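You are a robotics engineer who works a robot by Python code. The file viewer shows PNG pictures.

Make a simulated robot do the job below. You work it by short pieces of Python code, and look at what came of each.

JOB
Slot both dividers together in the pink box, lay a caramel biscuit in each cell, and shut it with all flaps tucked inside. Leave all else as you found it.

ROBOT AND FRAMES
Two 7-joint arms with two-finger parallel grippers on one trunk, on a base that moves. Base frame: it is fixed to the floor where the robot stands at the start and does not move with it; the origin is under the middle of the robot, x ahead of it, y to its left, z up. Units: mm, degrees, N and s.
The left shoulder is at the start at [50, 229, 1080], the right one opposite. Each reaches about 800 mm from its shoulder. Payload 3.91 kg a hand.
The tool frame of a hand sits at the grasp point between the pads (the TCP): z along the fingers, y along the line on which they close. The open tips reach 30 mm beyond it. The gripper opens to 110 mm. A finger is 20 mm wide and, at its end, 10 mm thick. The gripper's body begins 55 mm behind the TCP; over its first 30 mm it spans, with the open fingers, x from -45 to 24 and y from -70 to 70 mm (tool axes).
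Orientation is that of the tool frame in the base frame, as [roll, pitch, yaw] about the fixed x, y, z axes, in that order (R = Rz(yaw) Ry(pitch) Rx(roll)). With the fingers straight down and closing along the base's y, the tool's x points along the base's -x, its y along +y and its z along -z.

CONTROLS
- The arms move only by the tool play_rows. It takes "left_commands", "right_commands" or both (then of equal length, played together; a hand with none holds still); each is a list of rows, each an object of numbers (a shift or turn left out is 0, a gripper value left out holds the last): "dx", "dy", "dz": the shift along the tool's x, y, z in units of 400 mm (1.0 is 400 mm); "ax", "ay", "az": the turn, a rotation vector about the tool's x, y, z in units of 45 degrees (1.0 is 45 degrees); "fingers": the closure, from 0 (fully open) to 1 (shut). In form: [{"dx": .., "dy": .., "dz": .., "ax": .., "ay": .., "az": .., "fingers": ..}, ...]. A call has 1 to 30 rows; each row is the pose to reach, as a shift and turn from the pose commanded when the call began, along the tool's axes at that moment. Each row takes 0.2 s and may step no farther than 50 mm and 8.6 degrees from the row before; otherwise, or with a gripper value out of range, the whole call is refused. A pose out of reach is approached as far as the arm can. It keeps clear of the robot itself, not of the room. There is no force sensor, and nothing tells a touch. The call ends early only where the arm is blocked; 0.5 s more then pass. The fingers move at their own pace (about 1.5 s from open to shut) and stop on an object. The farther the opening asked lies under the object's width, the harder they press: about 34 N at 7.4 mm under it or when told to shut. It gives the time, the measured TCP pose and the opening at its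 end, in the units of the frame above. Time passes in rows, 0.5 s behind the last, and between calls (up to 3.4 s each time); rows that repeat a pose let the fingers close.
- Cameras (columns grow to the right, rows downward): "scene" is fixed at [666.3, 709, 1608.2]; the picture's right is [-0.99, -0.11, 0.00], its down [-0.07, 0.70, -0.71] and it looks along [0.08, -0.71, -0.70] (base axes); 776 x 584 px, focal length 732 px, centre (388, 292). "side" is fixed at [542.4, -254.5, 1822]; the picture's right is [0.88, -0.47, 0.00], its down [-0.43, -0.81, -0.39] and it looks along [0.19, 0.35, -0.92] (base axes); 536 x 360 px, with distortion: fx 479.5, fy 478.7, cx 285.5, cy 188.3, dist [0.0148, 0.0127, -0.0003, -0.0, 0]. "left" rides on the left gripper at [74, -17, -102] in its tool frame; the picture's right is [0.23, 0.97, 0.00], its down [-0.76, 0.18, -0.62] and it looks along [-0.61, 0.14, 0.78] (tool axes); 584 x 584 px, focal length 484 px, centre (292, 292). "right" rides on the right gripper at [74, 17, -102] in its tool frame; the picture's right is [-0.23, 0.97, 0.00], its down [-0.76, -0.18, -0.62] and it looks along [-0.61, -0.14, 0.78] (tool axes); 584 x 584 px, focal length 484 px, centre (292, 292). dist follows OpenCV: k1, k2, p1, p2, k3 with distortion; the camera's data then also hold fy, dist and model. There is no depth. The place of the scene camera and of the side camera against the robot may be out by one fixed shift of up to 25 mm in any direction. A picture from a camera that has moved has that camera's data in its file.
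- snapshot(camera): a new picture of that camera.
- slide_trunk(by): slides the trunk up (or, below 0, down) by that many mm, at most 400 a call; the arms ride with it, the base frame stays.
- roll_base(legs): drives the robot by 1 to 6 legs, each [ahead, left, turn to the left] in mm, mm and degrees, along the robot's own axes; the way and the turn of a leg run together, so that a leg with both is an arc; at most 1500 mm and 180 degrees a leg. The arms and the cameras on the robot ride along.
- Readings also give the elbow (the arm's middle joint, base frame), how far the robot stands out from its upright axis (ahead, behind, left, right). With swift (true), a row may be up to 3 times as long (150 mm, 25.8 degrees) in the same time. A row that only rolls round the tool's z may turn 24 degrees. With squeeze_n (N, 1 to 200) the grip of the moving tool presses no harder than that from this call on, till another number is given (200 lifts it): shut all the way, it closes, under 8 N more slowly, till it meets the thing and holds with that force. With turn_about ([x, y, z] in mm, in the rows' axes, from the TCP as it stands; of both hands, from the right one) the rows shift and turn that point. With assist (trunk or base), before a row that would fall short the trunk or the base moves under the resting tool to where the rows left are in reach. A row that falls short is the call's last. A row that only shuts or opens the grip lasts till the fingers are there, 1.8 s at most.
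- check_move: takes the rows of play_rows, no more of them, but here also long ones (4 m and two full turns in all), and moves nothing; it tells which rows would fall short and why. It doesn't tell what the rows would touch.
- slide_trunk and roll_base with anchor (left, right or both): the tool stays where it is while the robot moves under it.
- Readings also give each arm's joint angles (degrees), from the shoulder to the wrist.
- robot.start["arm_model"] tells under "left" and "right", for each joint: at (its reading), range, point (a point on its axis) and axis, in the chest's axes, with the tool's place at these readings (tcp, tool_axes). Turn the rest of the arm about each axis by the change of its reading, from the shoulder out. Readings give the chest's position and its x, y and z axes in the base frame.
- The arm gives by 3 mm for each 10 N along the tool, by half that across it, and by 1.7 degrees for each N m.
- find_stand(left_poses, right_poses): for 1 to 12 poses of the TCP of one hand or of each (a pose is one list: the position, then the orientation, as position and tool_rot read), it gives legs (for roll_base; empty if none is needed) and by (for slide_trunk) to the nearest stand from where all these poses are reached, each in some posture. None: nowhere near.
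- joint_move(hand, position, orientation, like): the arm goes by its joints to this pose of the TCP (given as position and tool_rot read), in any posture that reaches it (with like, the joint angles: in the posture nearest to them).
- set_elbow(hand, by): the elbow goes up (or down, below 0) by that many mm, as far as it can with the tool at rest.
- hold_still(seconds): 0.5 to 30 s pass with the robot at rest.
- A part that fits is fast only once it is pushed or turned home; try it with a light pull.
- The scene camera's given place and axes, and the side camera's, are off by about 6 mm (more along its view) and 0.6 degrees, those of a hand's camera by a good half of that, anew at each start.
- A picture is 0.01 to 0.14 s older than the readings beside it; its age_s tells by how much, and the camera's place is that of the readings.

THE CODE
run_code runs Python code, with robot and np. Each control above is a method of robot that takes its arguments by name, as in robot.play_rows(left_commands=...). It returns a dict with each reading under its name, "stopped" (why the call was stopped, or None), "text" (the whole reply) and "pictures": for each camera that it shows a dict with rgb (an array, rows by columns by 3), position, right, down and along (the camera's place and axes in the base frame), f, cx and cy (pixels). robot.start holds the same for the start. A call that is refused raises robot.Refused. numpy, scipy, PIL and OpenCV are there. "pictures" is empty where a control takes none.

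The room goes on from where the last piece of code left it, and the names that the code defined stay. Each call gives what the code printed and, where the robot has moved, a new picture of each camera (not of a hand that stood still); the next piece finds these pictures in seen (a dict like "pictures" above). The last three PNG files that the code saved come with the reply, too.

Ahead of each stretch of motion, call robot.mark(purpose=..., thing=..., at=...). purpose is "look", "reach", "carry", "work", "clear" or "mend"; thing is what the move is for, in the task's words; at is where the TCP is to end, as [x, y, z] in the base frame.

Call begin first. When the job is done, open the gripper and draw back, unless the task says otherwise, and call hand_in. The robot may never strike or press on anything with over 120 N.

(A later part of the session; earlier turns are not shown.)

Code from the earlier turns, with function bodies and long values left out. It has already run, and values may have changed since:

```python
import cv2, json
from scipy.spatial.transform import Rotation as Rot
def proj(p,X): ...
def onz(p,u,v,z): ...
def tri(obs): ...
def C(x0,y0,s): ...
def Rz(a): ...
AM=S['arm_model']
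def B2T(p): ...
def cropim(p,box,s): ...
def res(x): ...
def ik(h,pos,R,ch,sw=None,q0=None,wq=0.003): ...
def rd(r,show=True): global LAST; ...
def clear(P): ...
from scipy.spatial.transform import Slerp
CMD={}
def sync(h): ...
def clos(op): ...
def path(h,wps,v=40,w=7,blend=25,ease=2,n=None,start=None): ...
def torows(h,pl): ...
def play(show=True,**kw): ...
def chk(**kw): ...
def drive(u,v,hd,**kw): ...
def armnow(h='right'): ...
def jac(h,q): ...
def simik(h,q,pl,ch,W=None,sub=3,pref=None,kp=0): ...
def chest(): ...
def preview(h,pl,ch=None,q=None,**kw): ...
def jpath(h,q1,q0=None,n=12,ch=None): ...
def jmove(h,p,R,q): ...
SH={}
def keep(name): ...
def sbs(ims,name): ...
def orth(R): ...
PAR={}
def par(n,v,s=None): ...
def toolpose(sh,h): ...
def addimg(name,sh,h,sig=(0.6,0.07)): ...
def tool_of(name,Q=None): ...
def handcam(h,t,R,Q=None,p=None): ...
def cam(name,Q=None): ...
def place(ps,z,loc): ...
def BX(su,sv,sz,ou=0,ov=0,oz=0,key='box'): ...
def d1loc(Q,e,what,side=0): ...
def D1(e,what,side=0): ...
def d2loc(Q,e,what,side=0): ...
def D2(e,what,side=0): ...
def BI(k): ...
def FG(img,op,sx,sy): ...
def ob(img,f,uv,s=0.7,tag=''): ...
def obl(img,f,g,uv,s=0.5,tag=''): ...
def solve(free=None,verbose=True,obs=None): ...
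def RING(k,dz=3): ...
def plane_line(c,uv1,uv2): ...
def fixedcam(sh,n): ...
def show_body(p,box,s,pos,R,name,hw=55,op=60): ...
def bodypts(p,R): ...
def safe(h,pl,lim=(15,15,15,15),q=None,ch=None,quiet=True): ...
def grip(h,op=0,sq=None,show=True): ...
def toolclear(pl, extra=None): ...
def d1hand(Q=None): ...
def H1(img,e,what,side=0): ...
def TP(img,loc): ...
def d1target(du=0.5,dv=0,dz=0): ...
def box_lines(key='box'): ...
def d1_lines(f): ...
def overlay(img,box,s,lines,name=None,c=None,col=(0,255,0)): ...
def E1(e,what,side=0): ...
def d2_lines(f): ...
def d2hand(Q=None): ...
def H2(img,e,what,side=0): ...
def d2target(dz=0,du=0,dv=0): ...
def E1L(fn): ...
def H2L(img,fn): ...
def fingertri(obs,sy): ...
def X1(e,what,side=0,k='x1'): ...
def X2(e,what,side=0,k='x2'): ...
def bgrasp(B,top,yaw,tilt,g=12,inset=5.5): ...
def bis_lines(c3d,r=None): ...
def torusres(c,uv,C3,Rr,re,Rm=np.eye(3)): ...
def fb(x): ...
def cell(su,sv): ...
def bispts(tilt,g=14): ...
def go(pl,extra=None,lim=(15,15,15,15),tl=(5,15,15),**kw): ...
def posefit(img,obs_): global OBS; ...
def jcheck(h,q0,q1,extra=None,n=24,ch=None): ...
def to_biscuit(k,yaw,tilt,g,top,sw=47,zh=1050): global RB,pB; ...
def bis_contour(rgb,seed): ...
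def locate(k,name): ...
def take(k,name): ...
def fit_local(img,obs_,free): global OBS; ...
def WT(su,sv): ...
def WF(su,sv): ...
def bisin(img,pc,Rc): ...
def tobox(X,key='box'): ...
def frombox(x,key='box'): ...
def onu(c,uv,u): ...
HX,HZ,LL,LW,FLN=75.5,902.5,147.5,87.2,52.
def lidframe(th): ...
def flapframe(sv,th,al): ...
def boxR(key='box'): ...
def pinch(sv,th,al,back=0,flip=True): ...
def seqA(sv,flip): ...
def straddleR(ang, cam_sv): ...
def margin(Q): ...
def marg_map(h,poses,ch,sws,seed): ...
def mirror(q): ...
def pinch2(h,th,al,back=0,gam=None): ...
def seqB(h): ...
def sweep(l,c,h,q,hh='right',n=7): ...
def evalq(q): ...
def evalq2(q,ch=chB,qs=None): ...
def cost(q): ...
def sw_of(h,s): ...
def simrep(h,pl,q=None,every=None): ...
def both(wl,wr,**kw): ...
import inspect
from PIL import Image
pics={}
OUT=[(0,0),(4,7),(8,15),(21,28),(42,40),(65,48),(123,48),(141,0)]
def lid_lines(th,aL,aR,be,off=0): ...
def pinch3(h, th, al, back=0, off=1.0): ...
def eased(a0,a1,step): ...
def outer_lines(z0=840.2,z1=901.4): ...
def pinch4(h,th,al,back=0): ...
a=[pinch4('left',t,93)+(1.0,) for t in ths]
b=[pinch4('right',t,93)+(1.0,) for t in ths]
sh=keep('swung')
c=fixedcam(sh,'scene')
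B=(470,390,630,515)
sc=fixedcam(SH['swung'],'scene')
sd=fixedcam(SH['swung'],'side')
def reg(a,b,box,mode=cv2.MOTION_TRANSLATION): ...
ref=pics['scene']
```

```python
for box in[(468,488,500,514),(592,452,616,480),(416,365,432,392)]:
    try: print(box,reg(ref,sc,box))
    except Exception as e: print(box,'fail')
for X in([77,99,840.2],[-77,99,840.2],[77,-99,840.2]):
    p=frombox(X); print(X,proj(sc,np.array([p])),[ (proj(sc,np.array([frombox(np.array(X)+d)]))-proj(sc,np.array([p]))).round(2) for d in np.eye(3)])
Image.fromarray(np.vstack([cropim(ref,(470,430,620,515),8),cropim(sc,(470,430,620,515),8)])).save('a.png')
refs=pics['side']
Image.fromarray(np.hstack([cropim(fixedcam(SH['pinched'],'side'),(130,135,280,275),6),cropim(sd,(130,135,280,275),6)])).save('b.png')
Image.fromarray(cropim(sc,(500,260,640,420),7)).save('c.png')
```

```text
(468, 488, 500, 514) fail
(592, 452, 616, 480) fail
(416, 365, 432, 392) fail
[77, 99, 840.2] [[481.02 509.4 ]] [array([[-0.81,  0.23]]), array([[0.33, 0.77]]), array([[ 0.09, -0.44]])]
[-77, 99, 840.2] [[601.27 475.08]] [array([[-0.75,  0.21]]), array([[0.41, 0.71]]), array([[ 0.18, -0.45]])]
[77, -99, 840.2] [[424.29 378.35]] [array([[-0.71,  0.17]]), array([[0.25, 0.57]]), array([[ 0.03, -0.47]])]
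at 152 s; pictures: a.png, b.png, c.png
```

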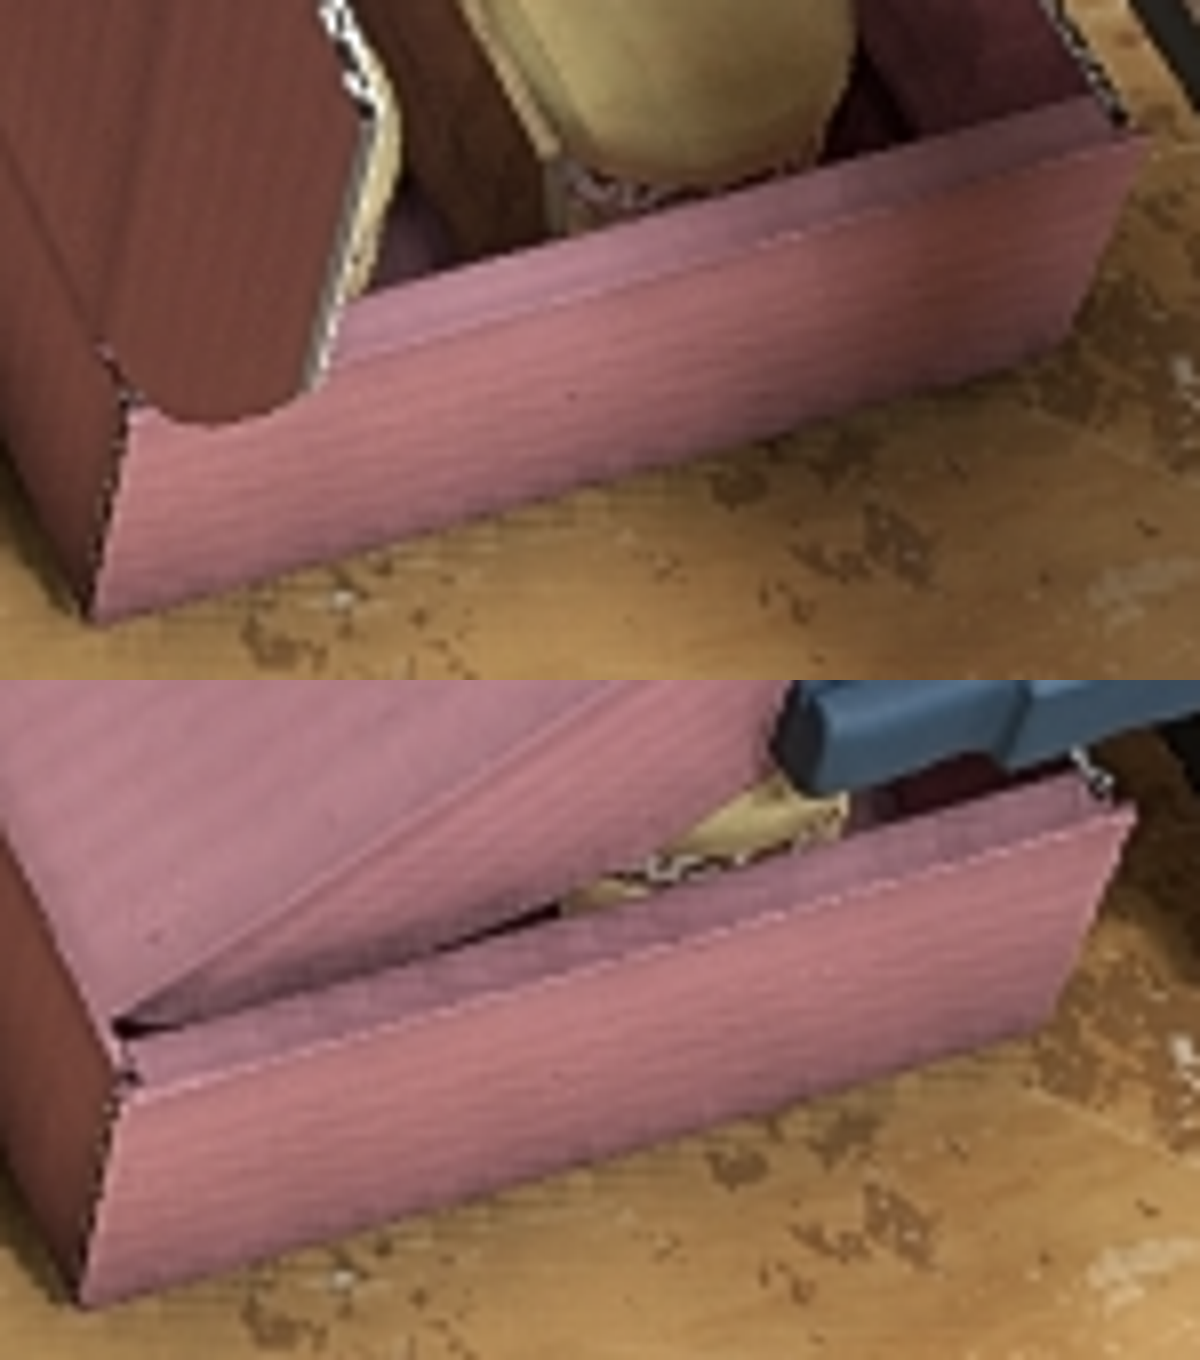

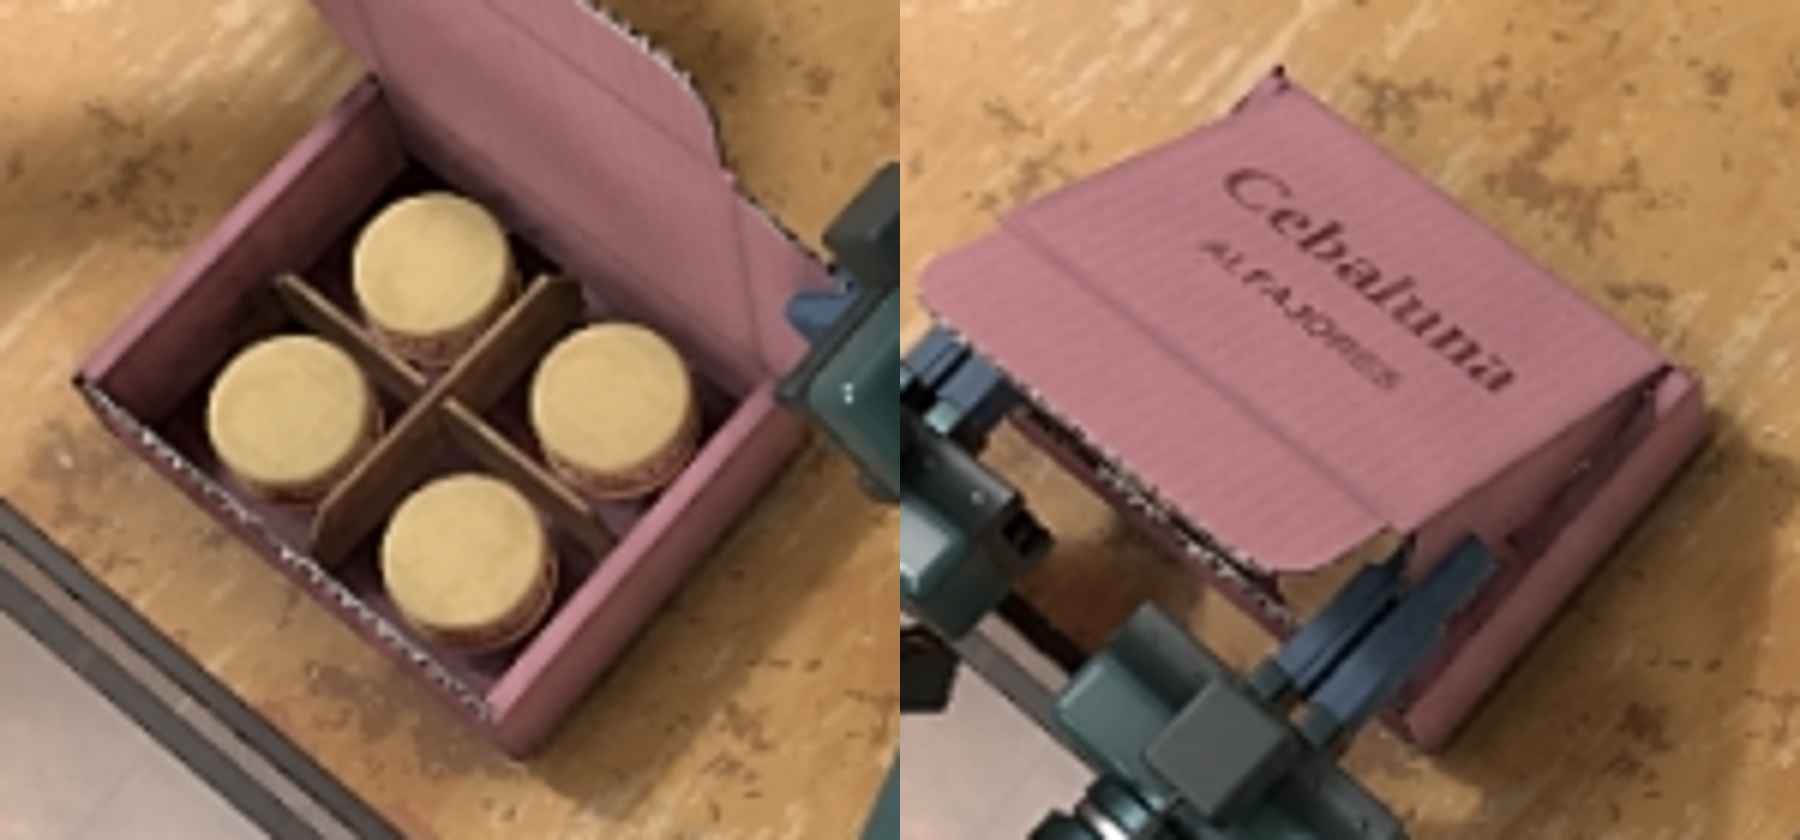

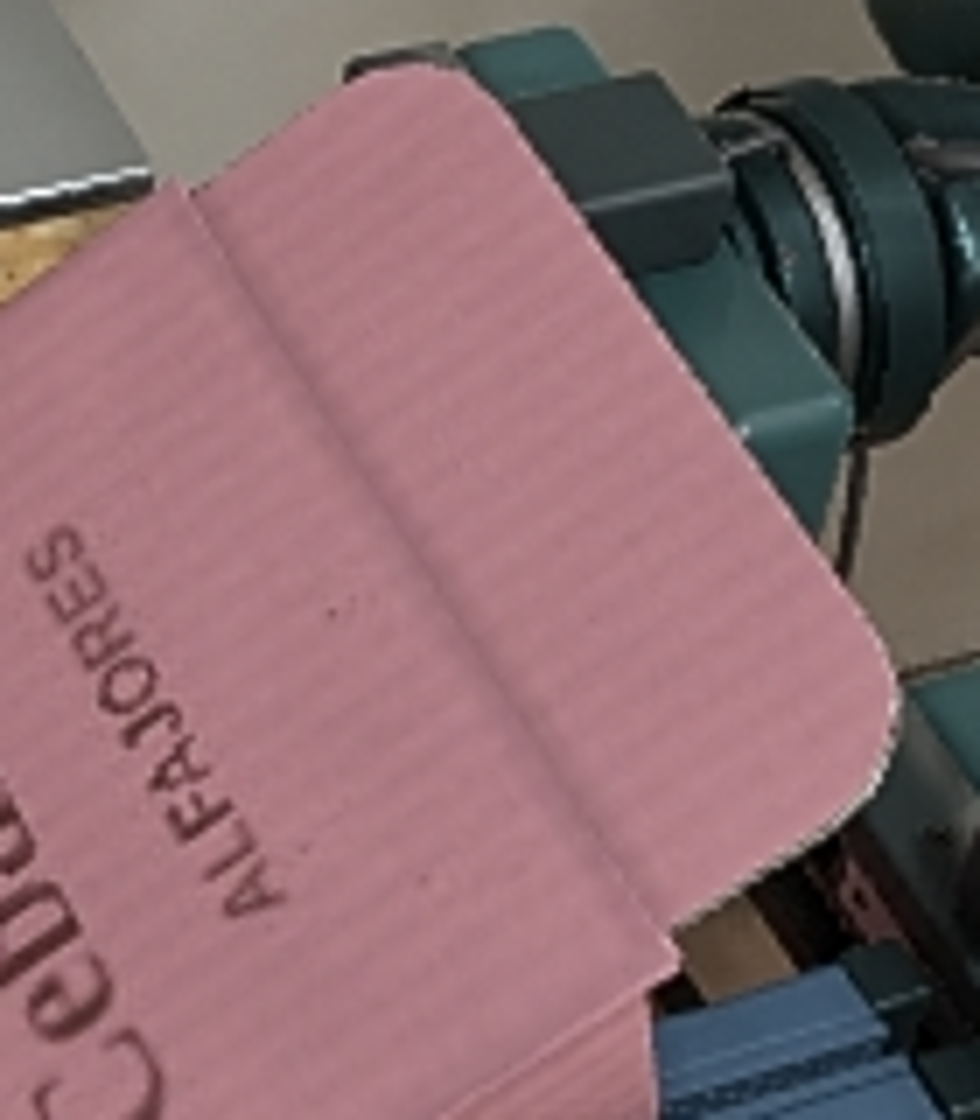

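```python
cs=C(500,260,7); cd=C(130,135,6)
for nm,a_,b_ in(('crease R',cs(175,178),cd(508,538)),('crease L',cs(680,962),cd(100,218))):
    X,res=tri([(sc,*a_),(sd,*b_)]); print(nm,tobox(X),res)
o,es,en=lidframe(36); print('model inner',o+LL*es,'outer',o+LL*es-3*en)
ca=C(470,430,8)
print('RL bottom before',tobox(onz(fixedcam(dict(pics=pics),'scene'),*ca(95,622),840.2)),'now',tobox(onz(sc,*ca(84,626),840.2)))
print('FL top before',tobox(onz(fixedcam(dict(pics=pics),'scene'),*ca(1148,135),901.4)),'now',tobox(onz(sc,*ca(1137,126),901.4)))
print('FR bottom before',tobox(onz(sd,*cd(520,757),840.2)),'now',tobox(onz(sd,*cd(532,752),840.2)))
print('RL top before',tobox(onz(sd,*cd(372,76),901.4)),'now',tobox(onz(sd,*cd(378,70),901.4)))
Image.fromarray(np.hstack([cropim(sd,(130,150,170,200),16),cropim(sd,(190,195,240,245),16)])).save('a.png')
```

```text
crease R [-41.71 -89.79 988.32] [0.08 0.08]
crease L [-42.93  85.87 988.95] [0.4 0.4]
model inner [-43.83   0.   989.2 ] outer [-42.07   0.   991.63]
RL bottom before [ 75.28  97.37 840.2 ] now [ 77.03  97.49 840.2 ]
FL top before [-77.21  99.82 901.4 ] now [-76.46  98.05 901.4 ]
FR bottom before [-74.69 -97.41 840.2 ] now [-70.73 -99.5  840.2 ]
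RL top before [ 74.17  96.88 901.4 ] now [ 77.34  96.86 901.4 ]
at 152 s; pictures: a.png
```

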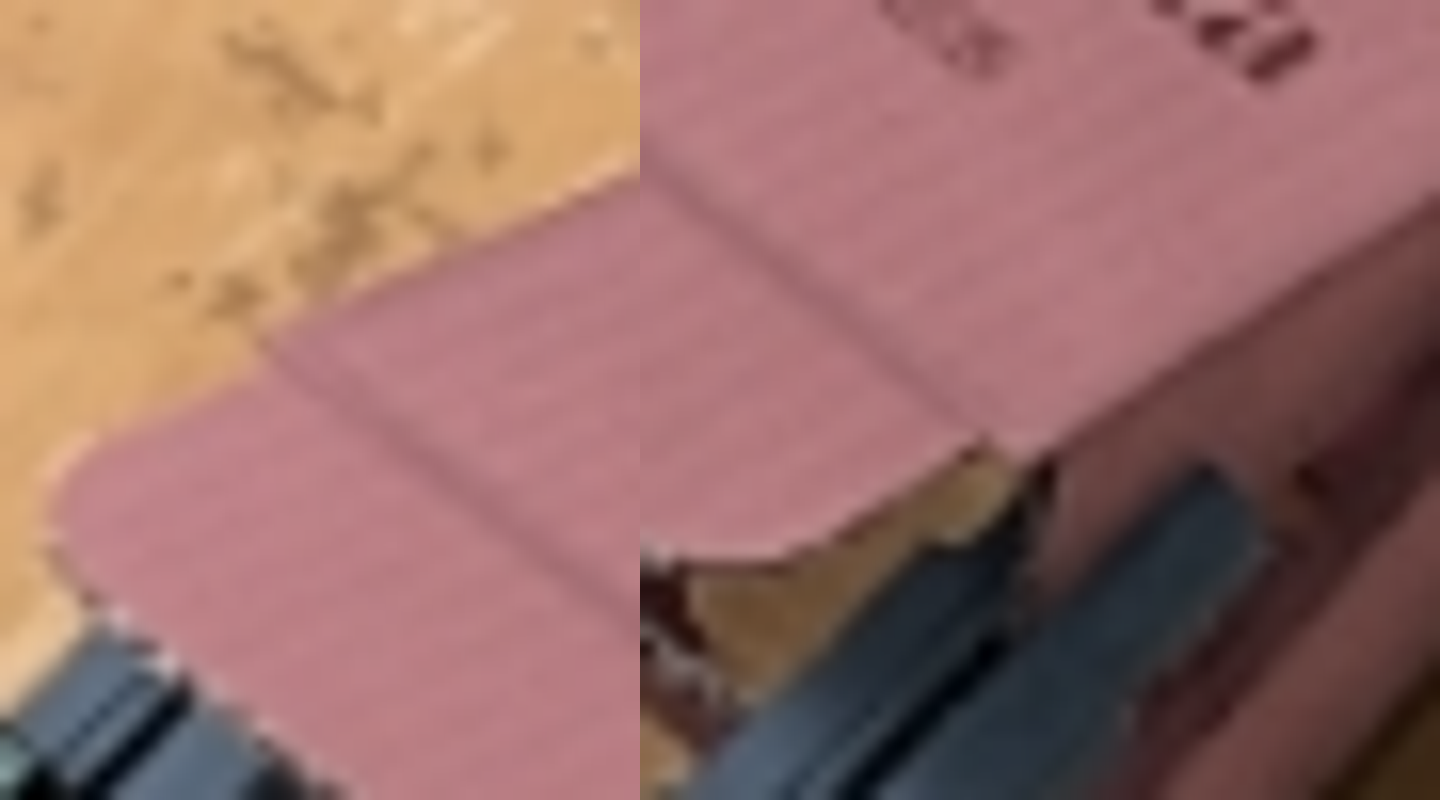

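```python
from scipy.spatial import cKDTree
from matplotlib.path import Path as MPath
```

```text
Traceback (most recent call last):
  File "code102", line 2, in <module>
    from matplotlib.path import Path as MPath
ModuleNotFoundError: No module named 'matplotlib'
at 152 s; pictures: none, as the robot has not moved
```

```python
from scipy.spatial import cKDTree
BOX0=PAR['box'].copy()
c0=B2T(frombox([2.5,-1,0])); PAR['box']=np.array([c0[0],c0[1],BOX0[2]+0.6]); print(PAR['box'])
def boxpts(lo,hi,st=4):
    ax=[np.linspace(l,h,max(2,int(np.ceil((h-l)/st))+1)) for l,h in zip(lo,hi)]
    G=np.stack(np.meshgrid(*ax,indexing='ij'),-1).reshape(-1,3)
    m=np.zeros(len(G),bool)
    for k in range(3): m|=np.isclose(G[:,k],lo[k])|np.isclose(G[:,k],hi[k])
    return G[m]
def gpts(h,op):
    P=[]; sy=-1 if h=='left' else 1
    for s in(1,-1):
        for lo,hi in(([-10,op/2,1],[10,op/2+10,30]),([-10,op/2,-55],[10,op/2+15,1])):
            P.append(boxpts(lo,hi,3)*[1,s,1])
    w=max(54,op/2+15)
    P.append(boxpts([-24,-w,-112],[24,w,-55],6)); P.append(boxpts([-45,-18,-95],[-24,18,-55],6))
    P.append(boxpts([63,sy*18-18,-129],[99,sy*18+18,-93],6)); P.append(boxpts([24,sy*18-10,-135],[70,sy*18+10,-115],6))
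    P.append(np.array([[42*np.cos(a),42*np.sin(a),z] for a in np.arange(0,6.28,.2) for z in np.arange(-112,-260,-8)]))
    return np.vstack(P)
def inpoly(poly,st=2.5):
    poly=np.array(poly,np.float32); lo=poly.min(0); hi=poly.max(0)
    return np.array([(a,b) for a in np.linspace(lo[0],hi[0],int((hi[0]-lo[0])/st)+1) for b in np.linspace(lo[1],hi[1],int((hi[1]-lo[1])/st)+1) if cv2.pointPolygonTest(poly,(float(a),float(b)),True)>-0.01])
FO=[(84,0),(84,25),(79,40),(69,49),(58,52),(-58,52),(-69,49),(-79,40),(-84,25),(-84,0)]
P_side=inpoly(OUT); P_front=inpoly(FO); P_lid=inpoly([(0,-LW),(LL,-LW),(LL,LW),(0,LW)])
P_wall=np.vstack([boxpts([-77,-99,840],[-74,99,900],3),boxpts([-77,90.3,840],[77,99,901.4],3),boxpts([-77,-99,840],[77,-90.3,901.4],3)])
def parts(th,be,al=90):
    o,es,en=lidframe(th); D={}
    D['lid']=o+P_lid[:,:1]*es+P_lid[:,1:]*np.array([0,1,0.])
    for nm,sv in(('sL',1),('sR',-1)):
        o2,es2,ed=flapframe(sv,th,al); D[nm]=o2+P_side[:,:1]*es2+P_side[:,1:]*ed
    b=np.radians(be); ef=np.cos(b)*es+np.sin(b)*en
    D['front']=o+LL*es+P_front[:,:1]*np.array([0,1,0.])+P_front[:,1:]*ef
    D['wall']=P_wall; return D
def inbox(h,p,R,op): return (gpts(h,op)@R.T+p-frombox([0,0,0]))@boxR()
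def clearrep(h,pl,th,be,other=None):
    ths=np.broadcast_to(th,len(pl)); bes=np.broadcast_to(be,len(pl))
    for i,(p,R,f) in enumerate(pl):
        X=inbox(h,p,R,max(3,110*(1-f))); T=cKDTree(X); D=parts(ths[i],bes[i])
        s=' '.join('%s %5.1f'%(k,T.query(v)[0].min()-(0 if k=='wall' else 1.5)) for k,v in D.items())
        if other is not None:
            q=other[i] if isinstance(other,list) else other
            s+=' other %5.1f'%T.query(inbox('left' if h=='right' else 'right',q[0],q[1],max(3,110*(1-q[2]))))[0].min()
        tb=np.hypot(np.maximum(-17-(X[:,0]+PAR['box'][0]),0),np.maximum(X[:,2]-840,0)).min()
        print(i,tobox(p+R[:,2]*30).round(0),'op %3.0f'%(110*(1-f)),s,'table %4.0f'%tb)
def dirv(a): a=np.radians(a); return np.array([np.cos(a),0,np.sin(a)])
def Epose(E,ang,g,y=-4):
    # right TCP pose with the front finger's inner tip edge at E (box x,z), tool angle ang, opening g
    z=dirv(ang); c=dirv(ang+90); p=np.array([E[0],y,E[2]])+c*g/2-30*z
    return frombox(p),straddleR(ang,-1)
def Eflap(th,be,r):
    o,es,en=lidframe(th); ph=180-th+be; return o+LL*es+r*dirv(ph)+1.5*dirv(ph-90)
def gaplid(E,ang,th):
    o,es,en=lidframe(th); c=dirv(ang+90); return (1.5-(E-o)@(-en))/(c@(-en))
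for be in(0,30,60,80,90,100,105,110):
    E=Eflap(35,be,27); print(be,E.round(1),[round(gaplid(E,a,35),1) for a in(270,277,285,290,295)])
for th in(35,30,25,20,17,14,10):
    for be in (105,110):
        E=Eflap(th,be,27); tip=Eflap(th,be,52); print(th,be,'E',E.round(1),'tip outer',tip.round(1),[round(gaplid(E,a,th),1) for a in(280,285,290,295,300,305)])
```

```text
[116.   227.87   0.92]
0 [ -66.6    0.  1003.8] [np.float64(-0.0), np.float64(-0.0), np.float64(-0.0), np.float64(-0.0), np.float64(-0.0)]
30 [-72.1   0.  991. ] [np.float64(23.9), np.float64(20.5), np.float64(17.9), np.float64(16.7), np.float64(15.8)]
60 [-70.4   0.  977.1] [np.float64(42.1), np.float64(36.1), np.float64(31.5), np.float64(29.5), np.float64(27.9)]
80 [-65.5   0.  969.1] [np.float64(48.5), np.float64(41.6), np.float64(36.3), np.float64(34.0), np.float64(32.1)]
90 [-62.    0.  965.8] [np.float64(49.7), np.float64(42.6), np.float64(37.2), np.float64(34.8), np.float64(32.9)]
100 [-58.1   0.  963.3] [np.float64(49.4), np.float64(42.4), np.float64(37.0), np.float64(34.6), np.float64(32.7)]
105 [-56.    0.  962.2] [np.float64(48.8), np.float64(41.8), np.float64(36.5), np.float64(34.1), np.float64(32.3)]
110 [-53.8   0.  961.4] [np.float64(47.7), np.float64(40.9), np.float64(35.7), np.float64(33.4), np.float64(31.6)]
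35 105 E [-56.    0.  962.2] tip outer [-64.5   0.  938.8] [np.float64(39.6), np.float64(36.5), np.float64(34.1), np.float64(32.3), np.float64(30.9), np.float64(29.8)]
35 110 E [-53.8   0.  961.4] tip outer [-60.2   0.  937.3] [np.float64(38.7), np.float64(35.7), np.float64(33.4), np.float64(31.6), np.float64(30.2), np.float64(29.1)]
30 105 E [-60.7   0.  950.6] tip outer [-67.1   0.  926.4] [np.float64(43.5), np.float64(39.6), np.float64(36.5), np.float64(34.1), np.float64(32.3), np.float64(30.9)]
30 110 E [-58.4   0.  949.9] tip outer [-62.7   0.  925.3] [np.float64(42.6), np.float64(38.7), np.float64(35.7), np.float64(33.4), np.float64(31.6), np.float64(30.2)]
25 105 E [-64.3   0.  938.5] tip outer [-68.7   0.  913.9] [np.float64(48.8), np.float64(43.5), np.float64(39.6), np.float64(36.5), np.float64(34.1), np.float64(32.3)]
25 110 E [-62.    0.  938.1] tip outer [-64.2   0.  913.2] [np.float64(47.7), np.float64(42.6), np.float64(38.7), np.float64(35.7), np.float64(33.4), np.float64(31.6)]
20 105 E [-67.    0.  926.2] tip outer [-69.1   0.  901.3] [np.float64(55.9), np.float64(48.8), np.float64(43.5), np.float64(39.6), np.float64(36.5), np.float64(34.1)]
20 110 E [-64.6   0.  925.9] tip outer [-64.6   0.  900.9] [np.float64(54.8), np.float64(47.7), np.float64(42.6), np.float64(38.7), np.float64(35.7), np.float64(33.4)]
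17 105 E [-68.    0.  918.7] tip outer [-68.9   0.  893.7] [np.float64(61.6), np.float64(52.8), np.float64(46.5), np.float64(41.8), np.float64(38.2), np.float64(35.5)]
17 110 E [-65.6   0.  918.6] tip outer [-64.3   0.  893.6] [np.float64(60.3), np.float64(51.7), np.float64(45.5), np.float64(40.9), np.float64(37.4), np.float64(34.8)]
14 105 E [-68.6   0.  911.2] tip outer [-68.2   0.  886.2] [np.float64(68.8), np.float64(57.7), np.float64(50.0), np.float64(44.4), np.float64(40.3), np.float64(37.1)]
14 110 E [-66.3   0.  911.2] tip outer [-63.7   0.  886.3] [np.float64(67.3), np.float64(56.5), np.float64(49.0), np.float64(43.5), np.float64(39.4), np.float64(36.3)]
10 105 E [-68.9   0.  901.1] tip outer [-66.7   0.  876.2] [np.float64(81.8), np.float64(66.2), np.float64(55.9), np.float64(48.8), np.float64(43.5), np.float64(39.6)]
10 110 E [-66.5   0.  901.3] tip outer [-62.2   0.  876.6] [np.float64(80.1), np.float64(64.8), np.float64(54.8), np.float64(47.7), np.float64(42.6), np.float64(38.7)]
at 152 s; pictures: none, as the robot has not moved
```

```python
ANG=293;G=39;TH0=35
p0,R0=CMD['right']; Rs=straddleR(ANG,-1)
sl=Slerp([0,1],Rot.from_matrix([R0,Rs]))
def tipwp(tip,R,op): return (frombox(tip)-30*R[:,2],R,op)
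tip0=tobox(p0+30*R0[:,2]); print(tip0)
Epre=Eflap(TH0,0,33)+np.array([-4,0,22]); ppre,_=Epose(Epre,ANG,G); tpre=tobox(ppre+30*Rs[:,2]); print(tpre)
def interp(t,mode):
    if mode==0: return sl([t]).as_matrix()[0]
wr=[tipwp(tip0+[-42,0,0],R0,13),tipwp([-98,-92,950],interp(.14,0),20),tipwp([-122,-80,1000],interp(.42,0),G),tipwp([-105,-45,1050],interp(.75,0),G),(ppre,Rs,G)]
st=(p0,R0,clos(13))
plB=path('right',wr,v=[22,35,35,35,30],w=7.5,start=st)
L0=(CMD['left'][0],CMD['left'][1],1.0)
clearrep('right',plB,TH0,0,L0); qB=simrep('right',plB)
bes=eased(0,105,9); rr=np.interp(bes,[0,60,85,105],[33,32,29.5,30.5])
plC=[Epose(Eflap(TH0,b_,r_),ANG,G)+(clos(G),) for b_,r_ in zip(bes,rr)]
clearrep('right',plC,TH0,bes,L0); qC=simrep('right',plC,qB)
print('left vs front flap'); clearrep('left',[L0]*4,TH0,[60,90,100,107])
```

```text
[-22.72 -84.29 932.49]
[ -57.55   -4.   1036.88]
0 [-28. -84. 932.] op  13 lid  24.1 sL 127.0 sR   1.2 front  42.1 wall  20.5 other  52.8 table   18
1 [-44. -84. 932.] op  13 lid  33.2 sL 135.0 sR   1.9 front  42.4 wall  20.5 other  53.5 table   34
2 [-64. -85. 935.] op  13 lid  43.1 sL 149.3 sR  11.6 front  44.1 wall  23.2 other  57.6 table   56
3 [-81. -88. 941.] op  16 lid  48.8 sL 158.2 sR  29.2 front  48.4 wall  30.6 other  66.1 table   79
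4 [-94. -90. 950.] op  20 lid  53.1 sL 161.7 sR  44.0 front  48.5 wall  43.0 other  75.1 table   98
5 [-103.  -89.  961.] op  24 lid  55.1 sL 161.9 sR  54.5 front  44.0 wall  56.4 other  83.0 table  107
6 [-109.  -86.  973.] op  29 lid  56.3 sL 160.9 sR  61.0 front  36.7 wall  69.3 other  90.7 table  117
7 [-114.  -83.  985.] op  33 lid  60.4 sL 161.4 sR  66.4 front  32.3 wall  82.5 other  90.3 table  127
8 [-119.  -80.  997.] op  38 lid  65.6 sL 162.2 sR  71.9 front  30.0 wall  95.0 other  88.6 table  136
9 [-119.  -74. 1007.] op  39 lid  67.5 sL 160.6 sR  73.8 front  26.3 wall 104.5 other  87.4 table  146
10 [-116.  -67. 1017.] op  39 lid  67.1 sL 156.4 sR  73.6 front  23.5 wall 112.0 other  86.6 table  156
11 [-112.  -60. 1027.] op  39 lid  69.7 sL 153.1 sR  76.1 front  24.5 wall 120.2 other  87.6 table  166
12 [-109.  -53. 1037.] op  39 lid  74.6 sL 150.9 sR  81.5 front  28.7 wall 129.1 other  90.3 table  177
13 [-104.  -46. 1045.] op  39 lid  78.0 sL 147.8 sR  86.8 front  34.0 wall 136.2 other  92.6 table  186
14 [ -95.  -36. 1047.] op  39 lid  74.2 sL 138.8 sR  87.2 front  28.5 wall 136.1 other  89.5 table  189
15 [ -83.  -25. 1043.] op  39 lid  65.9 sL 124.7 sR  85.9 front  18.3 wall 131.3 other  82.3 table  187
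16 [ -70.  -14. 1040.] op  39 lid  59.4 sL 111.0 sR  88.1 front  10.8 wall 127.6 other  76.2 table  186
17 [ -61.   -7. 1038.] op  39 lid  52.5 sL 101.4 sR  91.6 front   7.1 wall 126.0 other  73.5 table  185
18 [ -58.   -4. 1037.] op  39 lid  50.3 sL  98.3 sR  91.9 front   7.5 wall 125.6 other  73.0 table  185
right err 47.2 margin [12. 37.  0.  1. 50. 25. 66.] q end [ 144.   14. -136.  109.  114.  -48.  -18.] sw 56 elb [-180.    8. 1386.] clear [184. 211. 450.  86.]
0 [ -55.   -4. 1013.] op  39 lid  31.5 sL  88.1 sR  80.9 front  -1.1 wall 102.0 other  54.4 table  162
1 [ -56.   -4. 1010.] op  39 lid  30.0 sL  86.7 sR  79.4 front  -0.8 wall  98.9 other  51.2 table  159
2 [ -58.   -4. 1006.] op  39 lid  25.2 sL  85.0 sR  77.6 front  -1.0 wall  94.5 other  47.0 table  154
3 [ -59.   -4. 1001.] op  39 lid  20.3 sL  83.5 sR  75.9 front  -0.6 wall  89.9 other  43.2 table  149
4 [-60.  -4. 996.] op  39 lid  15.4 sL  82.2 sR  74.5 front  -0.7 wall  85.1 other  39.9 table  145
5 [-59.  -4. 991.] op  39 lid  10.8 sL  81.2 sR  73.3 front  -0.9 wall  80.3 other  37.3 table  140
6 [-58.  -4. 986.] op  39 lid   7.0 sL  80.4 sR  72.5 front  -0.8 wall  75.5 other  35.7 table  135
7 [-57.  -4. 982.] op  39 lid   4.5 sL  80.0 sR  72.0 front   0.2 wall  70.8 other  35.1 table  131
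8 [-54.  -4. 978.] op  39 lid   3.1 sL  79.8 sR  71.8 front   0.0 wall  66.9 other  35.9 table  127
9 [-50.  -4. 975.] op  39 lid   2.4 sL  79.8 sR  71.8 front   0.3 wall  63.6 other  37.3 table  124
10 [-47.  -4. 972.] op  39 lid   2.1 sL  79.8 sR  71.8 front   0.3 wall  60.8 other  38.8 table  121
11 [-43.  -4. 969.] op  39 lid   1.6 sL  79.8 sR  71.8 front   0.4 wall  57.9 other  38.9 table  118
12 [-41.  -4. 967.] op  39 lid   1.6 sL  79.8 sR  71.8 front   0.2 wall  56.2 other  39.3 table  116
13 [-39.  -4. 967.] op  39 lid   1.7 sL  79.8 sR  71.8 front   0.2 wall  55.6 other  39.7 table  115
right err 0.0 margin [ 28.  31.   5.  32.  53.  71. 157.] q end [ 137.    8. -142.  108.  106.  -39.  -10.] sw 60 elb [-146.   35. 1361.] clear [358. 162. 405. 284.]
left vs front flap
0 [-21.  87. 932.] op   0 lid  20.8 sL  -0.9 sR 128.4 front  11.9 wall  20.7 table   12
1 [-21.  87. 932.] op   0 lid  20.8 sL  -0.9 sR 128.4 front   2.6 wall  20.7 table   12
2 [-21.  87. 932.] op   0 lid  20.8 sL  -0.9 sR 128.4 front  -0.3 wall  20.7 table   12
3 [-21.  87. 932.] op   0 lid  20.8 sL  -0.9 sR 128.4 front   0.1 wall  20.7 table   12
at 152 s; pictures: none, as the robot has not moved
```

```python
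print(AM['right']['range'])
q0=np.array(LAST['right_joint angles']); o=simik('right',q0,[(p0,R0,0)],chest()); print(B2T(o[0][1].T).T.round(0) if False else np.array([B2T(x) for x in o[0][1]]).round(0))
for nm,(p,R) in dict(pre=(ppre,Rs),fold=plC[-1][:2],low=Epose(Eflap(14,107,23),ANG,G),end=Epose(np.array([-80,0,904.]),272,G)).items():
    for sw in(-20,0,15,30,45):
        try:
            r_=ik('right',p,R,chest(),sw,[83,66,-65,112,79,-61,-33]); print(nm,sw,[np.round(x,0) if not (hasattr(x,'ndim') and x.ndim>1) else B2T(x[3]).round(0) for x in r_])
        except Exception as e: print(nm,sw,e)
```

```text
[[-66.0, 170.0], [-23.0, 147.0], [-147.0, 147.0], [2.0, 144.0], [-164.0, 164.0], [-115.0, 115.0], [-172.0, 172.0]]
[[-368.  133. 1147.]
 [-368.   69. 1147.]
 [-312.    3. 1112.]
 [-171. -136. 1022.]
 [-146.  -48.  986.]
 [-125.  149.  937.]
 [ -70.  147.  936.]]
pre -20 [array([  82.,   25.,  -64.,  109.,   67., -109.,  -17.]), np.float64(0.0), array([ -82.,  -48., 1117.]), np.float64(-20.0)]
pre 0 [array([ 99.,  30., -83., 109.,  79., -93., -12.]), np.float64(0.0), array([ -94.,  -68., 1195.]), np.float64(-0.0)]
pre 15 [array([113.,  29., -99., 109.,  87., -81., -11.]), np.float64(0.0), array([-110.,  -67., 1254.]), np.float64(15.0)]
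pre 30 [array([ 126.,   26., -114.,  109.,   96.,  -69.,  -11.]), np.float64(0.0), array([-132.,  -51., 1309.]), np.float64(30.0)]
pre 45 [array([ 137.,   20., -127.,  109.,  105.,  -57.,  -14.]), np.float64(0.0), array([-158.,  -22., 1356.]), np.float64(45.0)]
fold -20 [array([  75.,   26.,  -68.,  108.,   58., -102.,  -19.]), np.float64(0.0), array([ -91.,  -53., 1079.]), np.float64(-20.0)]
fold 0 [array([ 92.,  30., -88., 108.,  70., -87., -12.]), np.float64(0.0), array([ -89.,  -68., 1158.]), np.float64(-0.0)]
fold 15 [array([ 106.,   28., -104.,  108.,   78.,  -75.,   -9.]), np.float64(0.0), array([ -96.,  -62., 1218.]), np.float64(15.0)]
fold 30 [array([ 118.,   24., -118.,  108.,   86.,  -63.,   -7.]), np.float64(0.0), array([-108.,  -42., 1274.]), np.float64(30.0)]
fold 45 [array([ 128.,   17., -131.,  108.,   95.,  -51.,   -7.]), np.float64(0.0), array([-125.,   -9., 1323.]), np.float64(45.0)]
low -20 [array([ 70.,  28., -71., 110.,  53., -98., -18.]), np.float64(0.0), array([-101.,  -59., 1055.]), np.float64(-20.0)]
low 0 [array([ 88.,  30., -91., 110.,  65., -84.,  -9.]), np.float64(0.0), array([ -91.,  -70., 1135.]), np.float64(-0.0)]
low 15 [array([ 101.,   28., -107.,  110.,   72.,  -73.,   -5.]), np.float64(0.0), array([ -91.,  -62., 1196.]), np.float64(15.0)]
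low 30 [array([ 113.,   23., -121.,  110.,   79.,  -61.,   -1.]), np.float64(0.0), array([ -97.,  -39., 1253.]), np.float64(30.0)]
low 45 [array([ 124.,   16., -133.,  110.,   86.,  -48.,    1.]), np.float64(0.0), array([-110.,   -4., 1303.]), np.float64(45.0)]
end -20 [array([  72.,   23.,  -71.,   94.,   72., -102.,  -25.]), np.float64(0.0), array([ -89.,  -38., 1064.]), np.float64(-20.0)]
end 0 [array([ 88.,  26., -91.,  94.,  86., -87., -22.]), np.float64(0.0), array([ -81.,  -49., 1135.]), np.float64(-0.0)]
end 15 [array([  99.,   24., -106.,   94.,   96.,  -76.,  -23.]), np.float64(0.0), array([ -81.,  -41., 1189.]), np.float64(15.0)]
end 30 [array([ 110.,   20., -121.,   94.,  107.,  -66.,  -25.]), np.float64(0.0), array([ -86.,  -21., 1239.]), np.float64(30.0)]
end 45 [array([ 119.,   13., -133.,   94.,  119.,  -55.,  -30.]), np.float64(0.0), array([ -95.,   10., 1282.]), np.float64(44.0)]
at 152 s; pictures: none, as the robot has not moved
```

```python
import time
Dp=parts(TH0,0); OB=np.vstack(list(Dp.values())); OBt=cKDTree(OB); LHt=cKDTree(inbox('left',L0[0],L0[1],3))
def gp_fast(op):
    P=[]
    for s in(1,-1):
        P+= [[x,s*y,z] for x in(-10,10) for y in(op/2,op/2+10) for z in(30,20,10)]+[[x,s*y,z] for x in(-10,10) for y in(op/2,op/2+15) for z in(0,-14,-28,-42)]
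    P+=[[x,y,z] for x in(-24,24) for y in(-54,-27,0,27,54) for z in(-55,-112)]+[[-45,y,z] for y in(-18,18) for z in(-55,-95)]+[[x,y,z] for x in(63,99) for y in(0,36) for z in(-93,-129)]
    return np.array(P,float)
def Rypr(y,p,r): return boxR()@Rz(y)@Rot.from_euler('y',p,degrees=True).as_matrix()@boxR().T@R0@Rz(r)
def mk(x):
    W=[tipwp(tip0+[-38,0,0],R0,13)]
    for k,op in zip(range(3),(22,G,G)): W.append(tipwp(x[6*k:6*k+3],Rypr(*x[6*k+3:6*k+6]),op))
    W.append((ppre,Rs,G)); return W
# roll sign
for r_ in(90,-90): print(r_,np.degrees(Rot.from_matrix(Rypr(0,67,r_)@Rs.T).magnitude()))
def cost(x,verbose=False):
    W=mk(x); pl=path('right',W,v=[22,38,38,38,30],w=7.6,start=st)
    o=simik('right',q0,pl,chest(),sub=1); Q=np.array([a[0] for a in o]); mg=margin(Q); err=max(a[2] for a in o)
    c=0; dmin=[]
    for i,(p,R,f) in enumerate(pl):
        X=(gp_fast(110*(1-f))@R.T+p-frombox([0,0,0]))@boxR()
        d=OBt.query(X)[0].min()-1.5; dl=LHt.query(X)[0].min(); tb=np.hypot(np.maximum(-17-(X[:,0]+116),0),np.maximum(X[:,2]-840,0)).min()
        need=0 if i<2 else (5 if i==2 else (9 if i==3 or i>=len(pl)-2 else 15))
        c+=max(0,need-d)*1.0+max(0,30-dl)*.5+max(0,16-tb)*1.0; dmin.append(round(d))
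    cl=np.array([clear(a[1]) for a in o]).min(0)
    Ls=sum(np.linalg.norm(pl[i][0]-pl[i-1][0]) for i in range(1,len(pl)))
    rot=sum(np.degrees(Rot.from_matrix(pl[i][1]@pl[i-1][1].T).magnitude()) for i in range(1,len(pl)))
    c+=np.maximum(0,10-mg).sum()*2+err+max(0,50-cl[0])*.3+max(0,50-cl[3])*.3+Ls/25+rot/7.6+max(0,abs(o[-1][3]-8)-15)*.3
    if verbose: print(len(pl),'L',round(Ls),'rot',round(rot),mg.round(0),round(err,1),cl,Q[-1].round(0),round(o[-1][3]),dmin)
    return c
for sg in(1,-1):
    x0=np.array([-66,-125,945,15,8,0, -62,-140,1000,45,30,0, -65,-85,1052,45,55,sg*35.])
    t=time.time(); print(cost(x0,True),time.time()-t)
```

```text
90 177.55254573003123
-90 3.528493310590341
29 L 320 rot 177 [43. 49. 22.  8. 63. 27. 64.] 0.0 [184. 209. 432.  32.] [ 126.   26. -113.  109.   95.  -69.  -11.] 29 [2, 3, 7, 14, 21, 29, 31, 28, 27, 29, 26, 21, 18, 23, 30, 34, 33, 29, 26, 23, 20, 17, 15, 12, 10, 9, 8, 8, 8]
71.93417393535259 0.1357405185699463
21 L 319 rot 125 [40. 47. 21.  8. 65. 27. 64.] 0.0 [184. 211. 439.  32.] [ 130.   24. -119.  109.   99.  -65.  -12.] 35 [2, 3, 7, 13, 21, 28, 32, 28, 27, 29, 27, 21, 19, 20, 23, 24, 18, 12, 9, 8, 8]
54.093745525491386 0.09662652015686035
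at 152 s; pictures: none, as the robot has not moved
```

```python
rng=np.random.default_rng(0)
x=np.array([-66,-125,945,15,8,0, -62,-140,1000,45,30,0, -65,-85,1052,45,55,-35.]); best=cost(x); sig=np.array([8,8,8,6,6,8]*3,float)
t=time.time(); it=0
while time.time()-t<50:
    m=rng.random(18)<0.3; y=x+sig*rng.normal(size=18)*m*rng.choice([0.4,1,1.8]); c=cost(y); it+=1
    if c<best: best=c;x=y
print(it,best,x.round(0).reshape(3,6)); cost(x,True); xbest=x.copy()
```

```text
471 30.80277087052987 [[ -48. -144.  928.    9.   -0.   -7.]
 [ -16. -135. 1025.   16.   55.  -39.]
 [ -25.  -73. 1047.   24.   59.  -54.]]
20 L 343 rot 118 [49. 51. 36. 10. 72. 27. 64.] 0.0 [184. 196. 411.  52.] [ 121.   28. -108.  109.   92.  -74.  -11.] 23 [2, 3, 5, 16, 28, 28, 25, 23, 21, 20, 23, 29, 34, 34, 28, 28, 24, 15, 9, 8]
at 152 s; pictures: none, as the robot has not moved
```

```python
W=mk(np.array([-52,-140,933,9,2,-6, -20,-135,1025,16,53,-39, -28,-73,1052,22,60,-56.]))
W[0]=tipwp(tip0+[-40,-3,0],R0,17)
plB=[(p0,R0,clos(17))]+path('right',W,v=[22,38,38,38,30],w=7.6,start=(p0,R0,clos(17)))
clearrep('right',plB,TH0,0,L0); qB=simrep('right',plB); chk(right=plB)
bes=eased(0,86,9); rr=np.interp(bes,[0,60,85,105],[33,32,29.5,30.5])
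plC=[Epose(Eflap(TH0,b_,r_),ANG,G)+(clos(G),) for b_,r_ in zip(bes,rr)]
qC=simrep('right',plC,qB)
```

```text
0 [-23. -84. 932.] op  17 lid  20.9 sL 124.6 sR   3.0 front  39.5 wall  20.4 other  52.6 table   13
1 [-28. -85. 932.] op  17 lid  24.0 sL 127.3 sR   3.6 front  42.0 wall  20.5 other  53.2 table   18
2 [-43. -86. 932.] op  17 lid  32.7 sL 136.1 sR   5.5 front  42.3 wall  20.5 other  55.2 table   33
3 [-56. -97. 933.] op  17 lid  40.5 sL 155.7 sR   2.9 front  43.8 wall  21.5 other  70.9 table   48
4 [ -55. -121.  934.] op  20 lid  43.0 sL 183.1 sR  13.3 front  47.0 wall  21.8 other 103.3 table   49
5 [ -50. -137.  939.] op  23 lid  44.3 sL 200.1 sR  26.0 front  49.4 wall  31.1 other 123.8 table   49
6 [ -45. -138.  949.] op  25 lid  37.1 sL 199.6 sR  25.3 front  42.6 wall  38.9 other 128.1 table   61
7 [ -41. -136.  959.] op  27 lid  29.2 sL 197.1 sR  22.7 front  34.7 wall  47.1 other 131.4 table   79
8 [ -37. -135.  970.] op  29 lid  23.1 sL 195.2 sR  20.8 front  28.2 wall  55.8 other 136.0 table   99
9 [ -33. -135.  980.] op  31 lid  19.5 sL 193.8 sR  19.4 front  24.0 wall  65.4 other 142.0 table  122
10 [ -30. -134.  991.] op  33 lid  19.5 sL 193.1 sR  19.5 front  23.1 wall  75.4 other 149.0 table  134
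11 [ -26. -134. 1002.] op  35 lid  23.0 sL 193.4 sR  23.6 front  25.7 wall  86.3 other 157.1 table  145
12 [ -23. -134. 1013.] op  37 lid  29.0 sL 194.7 sR  30.5 front  31.1 wall  97.8 other 163.0 table  157
13 [ -21. -130. 1023.] op  39 lid  33.4 sL 192.6 sR  35.9 front  33.9 wall 108.0 other 162.6 table  168
14 [ -22. -117. 1033.] op  39 lid  35.0 sL 182.7 sR  38.8 front  31.5 wall 116.3 other 154.5 table  177
15 [ -25.  -97. 1041.] op  39 lid  38.4 sL 168.4 sR  43.1 front  28.5 wall 124.7 other 142.6 table  186
16 [ -29.  -77. 1048.] op  39 lid  45.5 sL 154.2 sR  51.5 front  29.9 wall 132.1 other 130.7 table  193
17 [ -36.  -54. 1047.] op  39 lid  48.4 sL 136.2 sR  61.1 front  25.7 wall 133.7 other 112.8 table  193
18 [ -47.  -28. 1042.] op  39 lid  48.9 sL 116.4 sR  74.2 front  16.2 wall 129.2 other  91.0 table  189
19 [ -55.  -10. 1038.] op  39 lid  49.8 sL 102.7 sR  87.0 front   9.5 wall 126.4 other  77.2 table  186
20 [ -58.   -4. 1037.] op  39 lid  50.3 sL  98.3 sR  91.9 front   7.5 wall 125.6 other  73.0 table  185
right err 0.0 margin [51. 51. 38.  9. 73. 27. 65.] q end [ 119.   28. -105.  109.   91.  -76.  -11.] sw 21 elb [-119.  -62. 1277.] clear [183. 201. 418.  52.]
every row is in reach
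right err 0.0 margin [ 54.  50.  37.  32.  76.  41. 163.] q end [ 112.   27. -110.  110.   82.  -70.   -7.] sw 22 elb [-103.  -57. 1249.] clear [219. 171. 415. 207.]
at 152 s; pictures: scene, side
```

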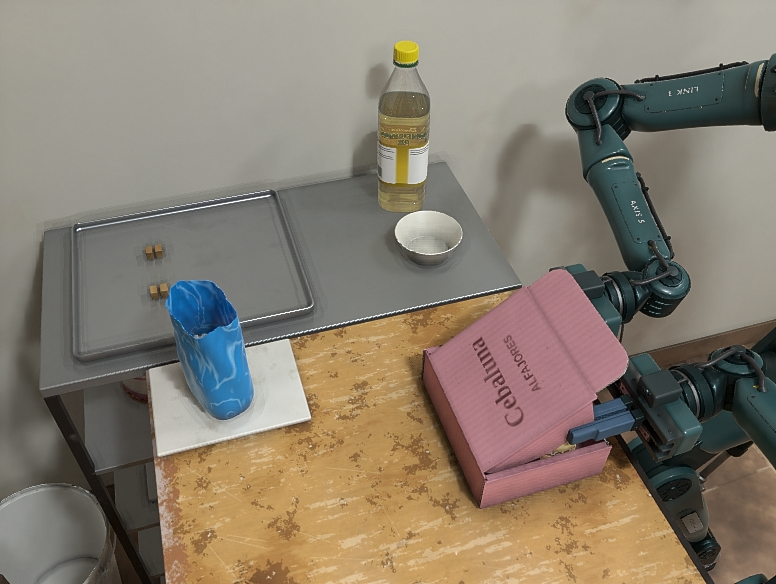

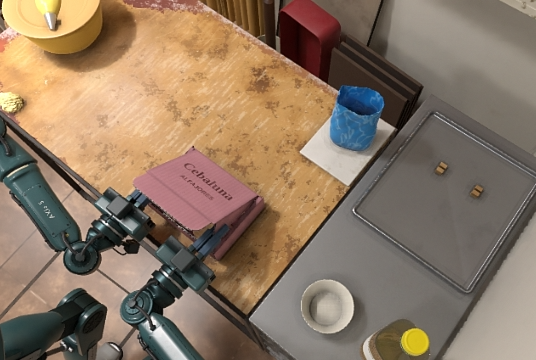

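```python
W=mk(np.array([-62,-138,936,11,3,-7, -22,-135,1025,17,53,-39, -28,-73,1052,22,60,-56.]))
W[0]=tipwp(tip0+[-49,-4,0],Rypr(2,0,0),17)
plB=[(p0,R0,clos(17))]+path('right',W,v=[20,26,38,38,30],w=7.6,start=(p0,R0,clos(17)))
clearrep('right',plB[:9],TH0,0,L0); qB=simrep('right',plB); chk(right=plB); print(len(plB))
```

```text
0 [-23. -84. 932.] op  17 lid  20.9 sL 124.6 sR   3.0 front  39.5 wall  20.4 other  52.6 table   13
1 [-27. -85. 932.] op  17 lid  23.6 sL 127.3 sR   3.6 front  42.0 wall  20.5 other  53.7 table   18
2 [-41. -86. 932.] op  17 lid  31.8 sL 136.3 sR   5.4 front  42.3 wall  20.5 other  56.5 table   32
3 [-59. -88. 933.] op  17 lid  42.2 sL 150.3 sR   8.9 front  44.4 wall  20.8 other  61.5 table   51
4 [ -68. -100.  933.] op  18 lid  47.1 sL 167.4 sR  14.8 front  47.5 wall  22.1 other  77.4 table   60
5 [ -65. -120.  935.] op  20 lid  47.6 sL 185.9 sR  18.5 front  49.0 wall  22.8 other 104.4 table   59
6 [ -60. -134.  940.] op  22 lid  47.7 sL 198.0 sR  26.9 front  50.0 wall  30.4 other 122.5 table   59
7 [ -55. -136.  949.] op  24 lid  41.3 sL 199.0 sR  26.6 front  43.9 wall  38.3 other 128.5 table   66
8 [ -50. -135.  959.] op  27 lid  32.5 sL 196.5 sR  23.9 front  35.3 wall  46.5 other 131.7 table   82
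right err 0.0 margin [51. 51. 38.  8. 73. 27. 65.] q end [ 119.   28. -106.  109.   91.  -76.  -11.] sw 21 elb [-119.  -62. 1279.] clear [183. 202. 419.  49.]
every row is in reach
22
at 152 s; pictures: scene, side
```

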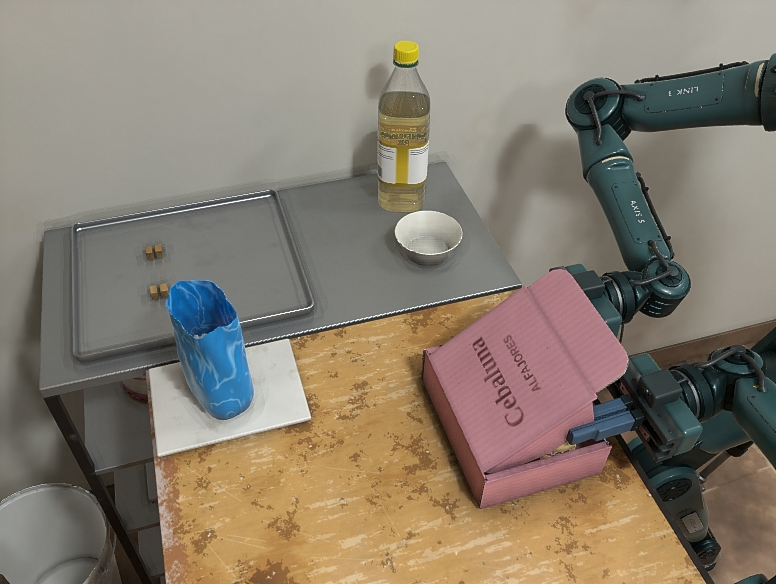

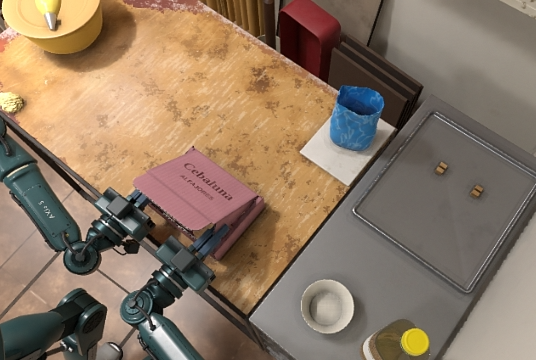

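```python
robot.mark(purpose='clear',thing='right side flap of the pink box',at=[float(x) for x in plB[4][0]])
r=play(right=plB[:1])
sh=keep('relR'); sd2=fixedcam(sh,'side')
Image.fromarray(np.hstack([cropim(sd,(190,180,280,270),9),cropim(sd2,(190,180,280,270),9)])).save('a.png')
```

```text
t 152.1 stopped None
left T [ 63.61 313.   934.  ] rot [-120.5, 87.2, -95.7] op 2.7 q [70.8, 14.3, -112.3, 108.9, -21.5, -103.8, 111.2] elb [ -81.  582. 1040.]
right T [ 65.97 143.45 932.3 ] rot [110.9, 87.3, 132.2] op 17.9 q [58.5, 44.7, -100.8, 121.8, -37.7, -85.2, 106.9] elb [-170. -137. 1023.]
base T [-418.57  299.42] -0.1 chest [-417.56  297.7  1146.6 ] out [513.0, 295.0, 348.0, 497.0]
right meas-cmd [ 1.31 -0.49 -0.73] [ 0.12 -0.03  0.02]
at 152 s; pictures: scene, right, side, a.png
```

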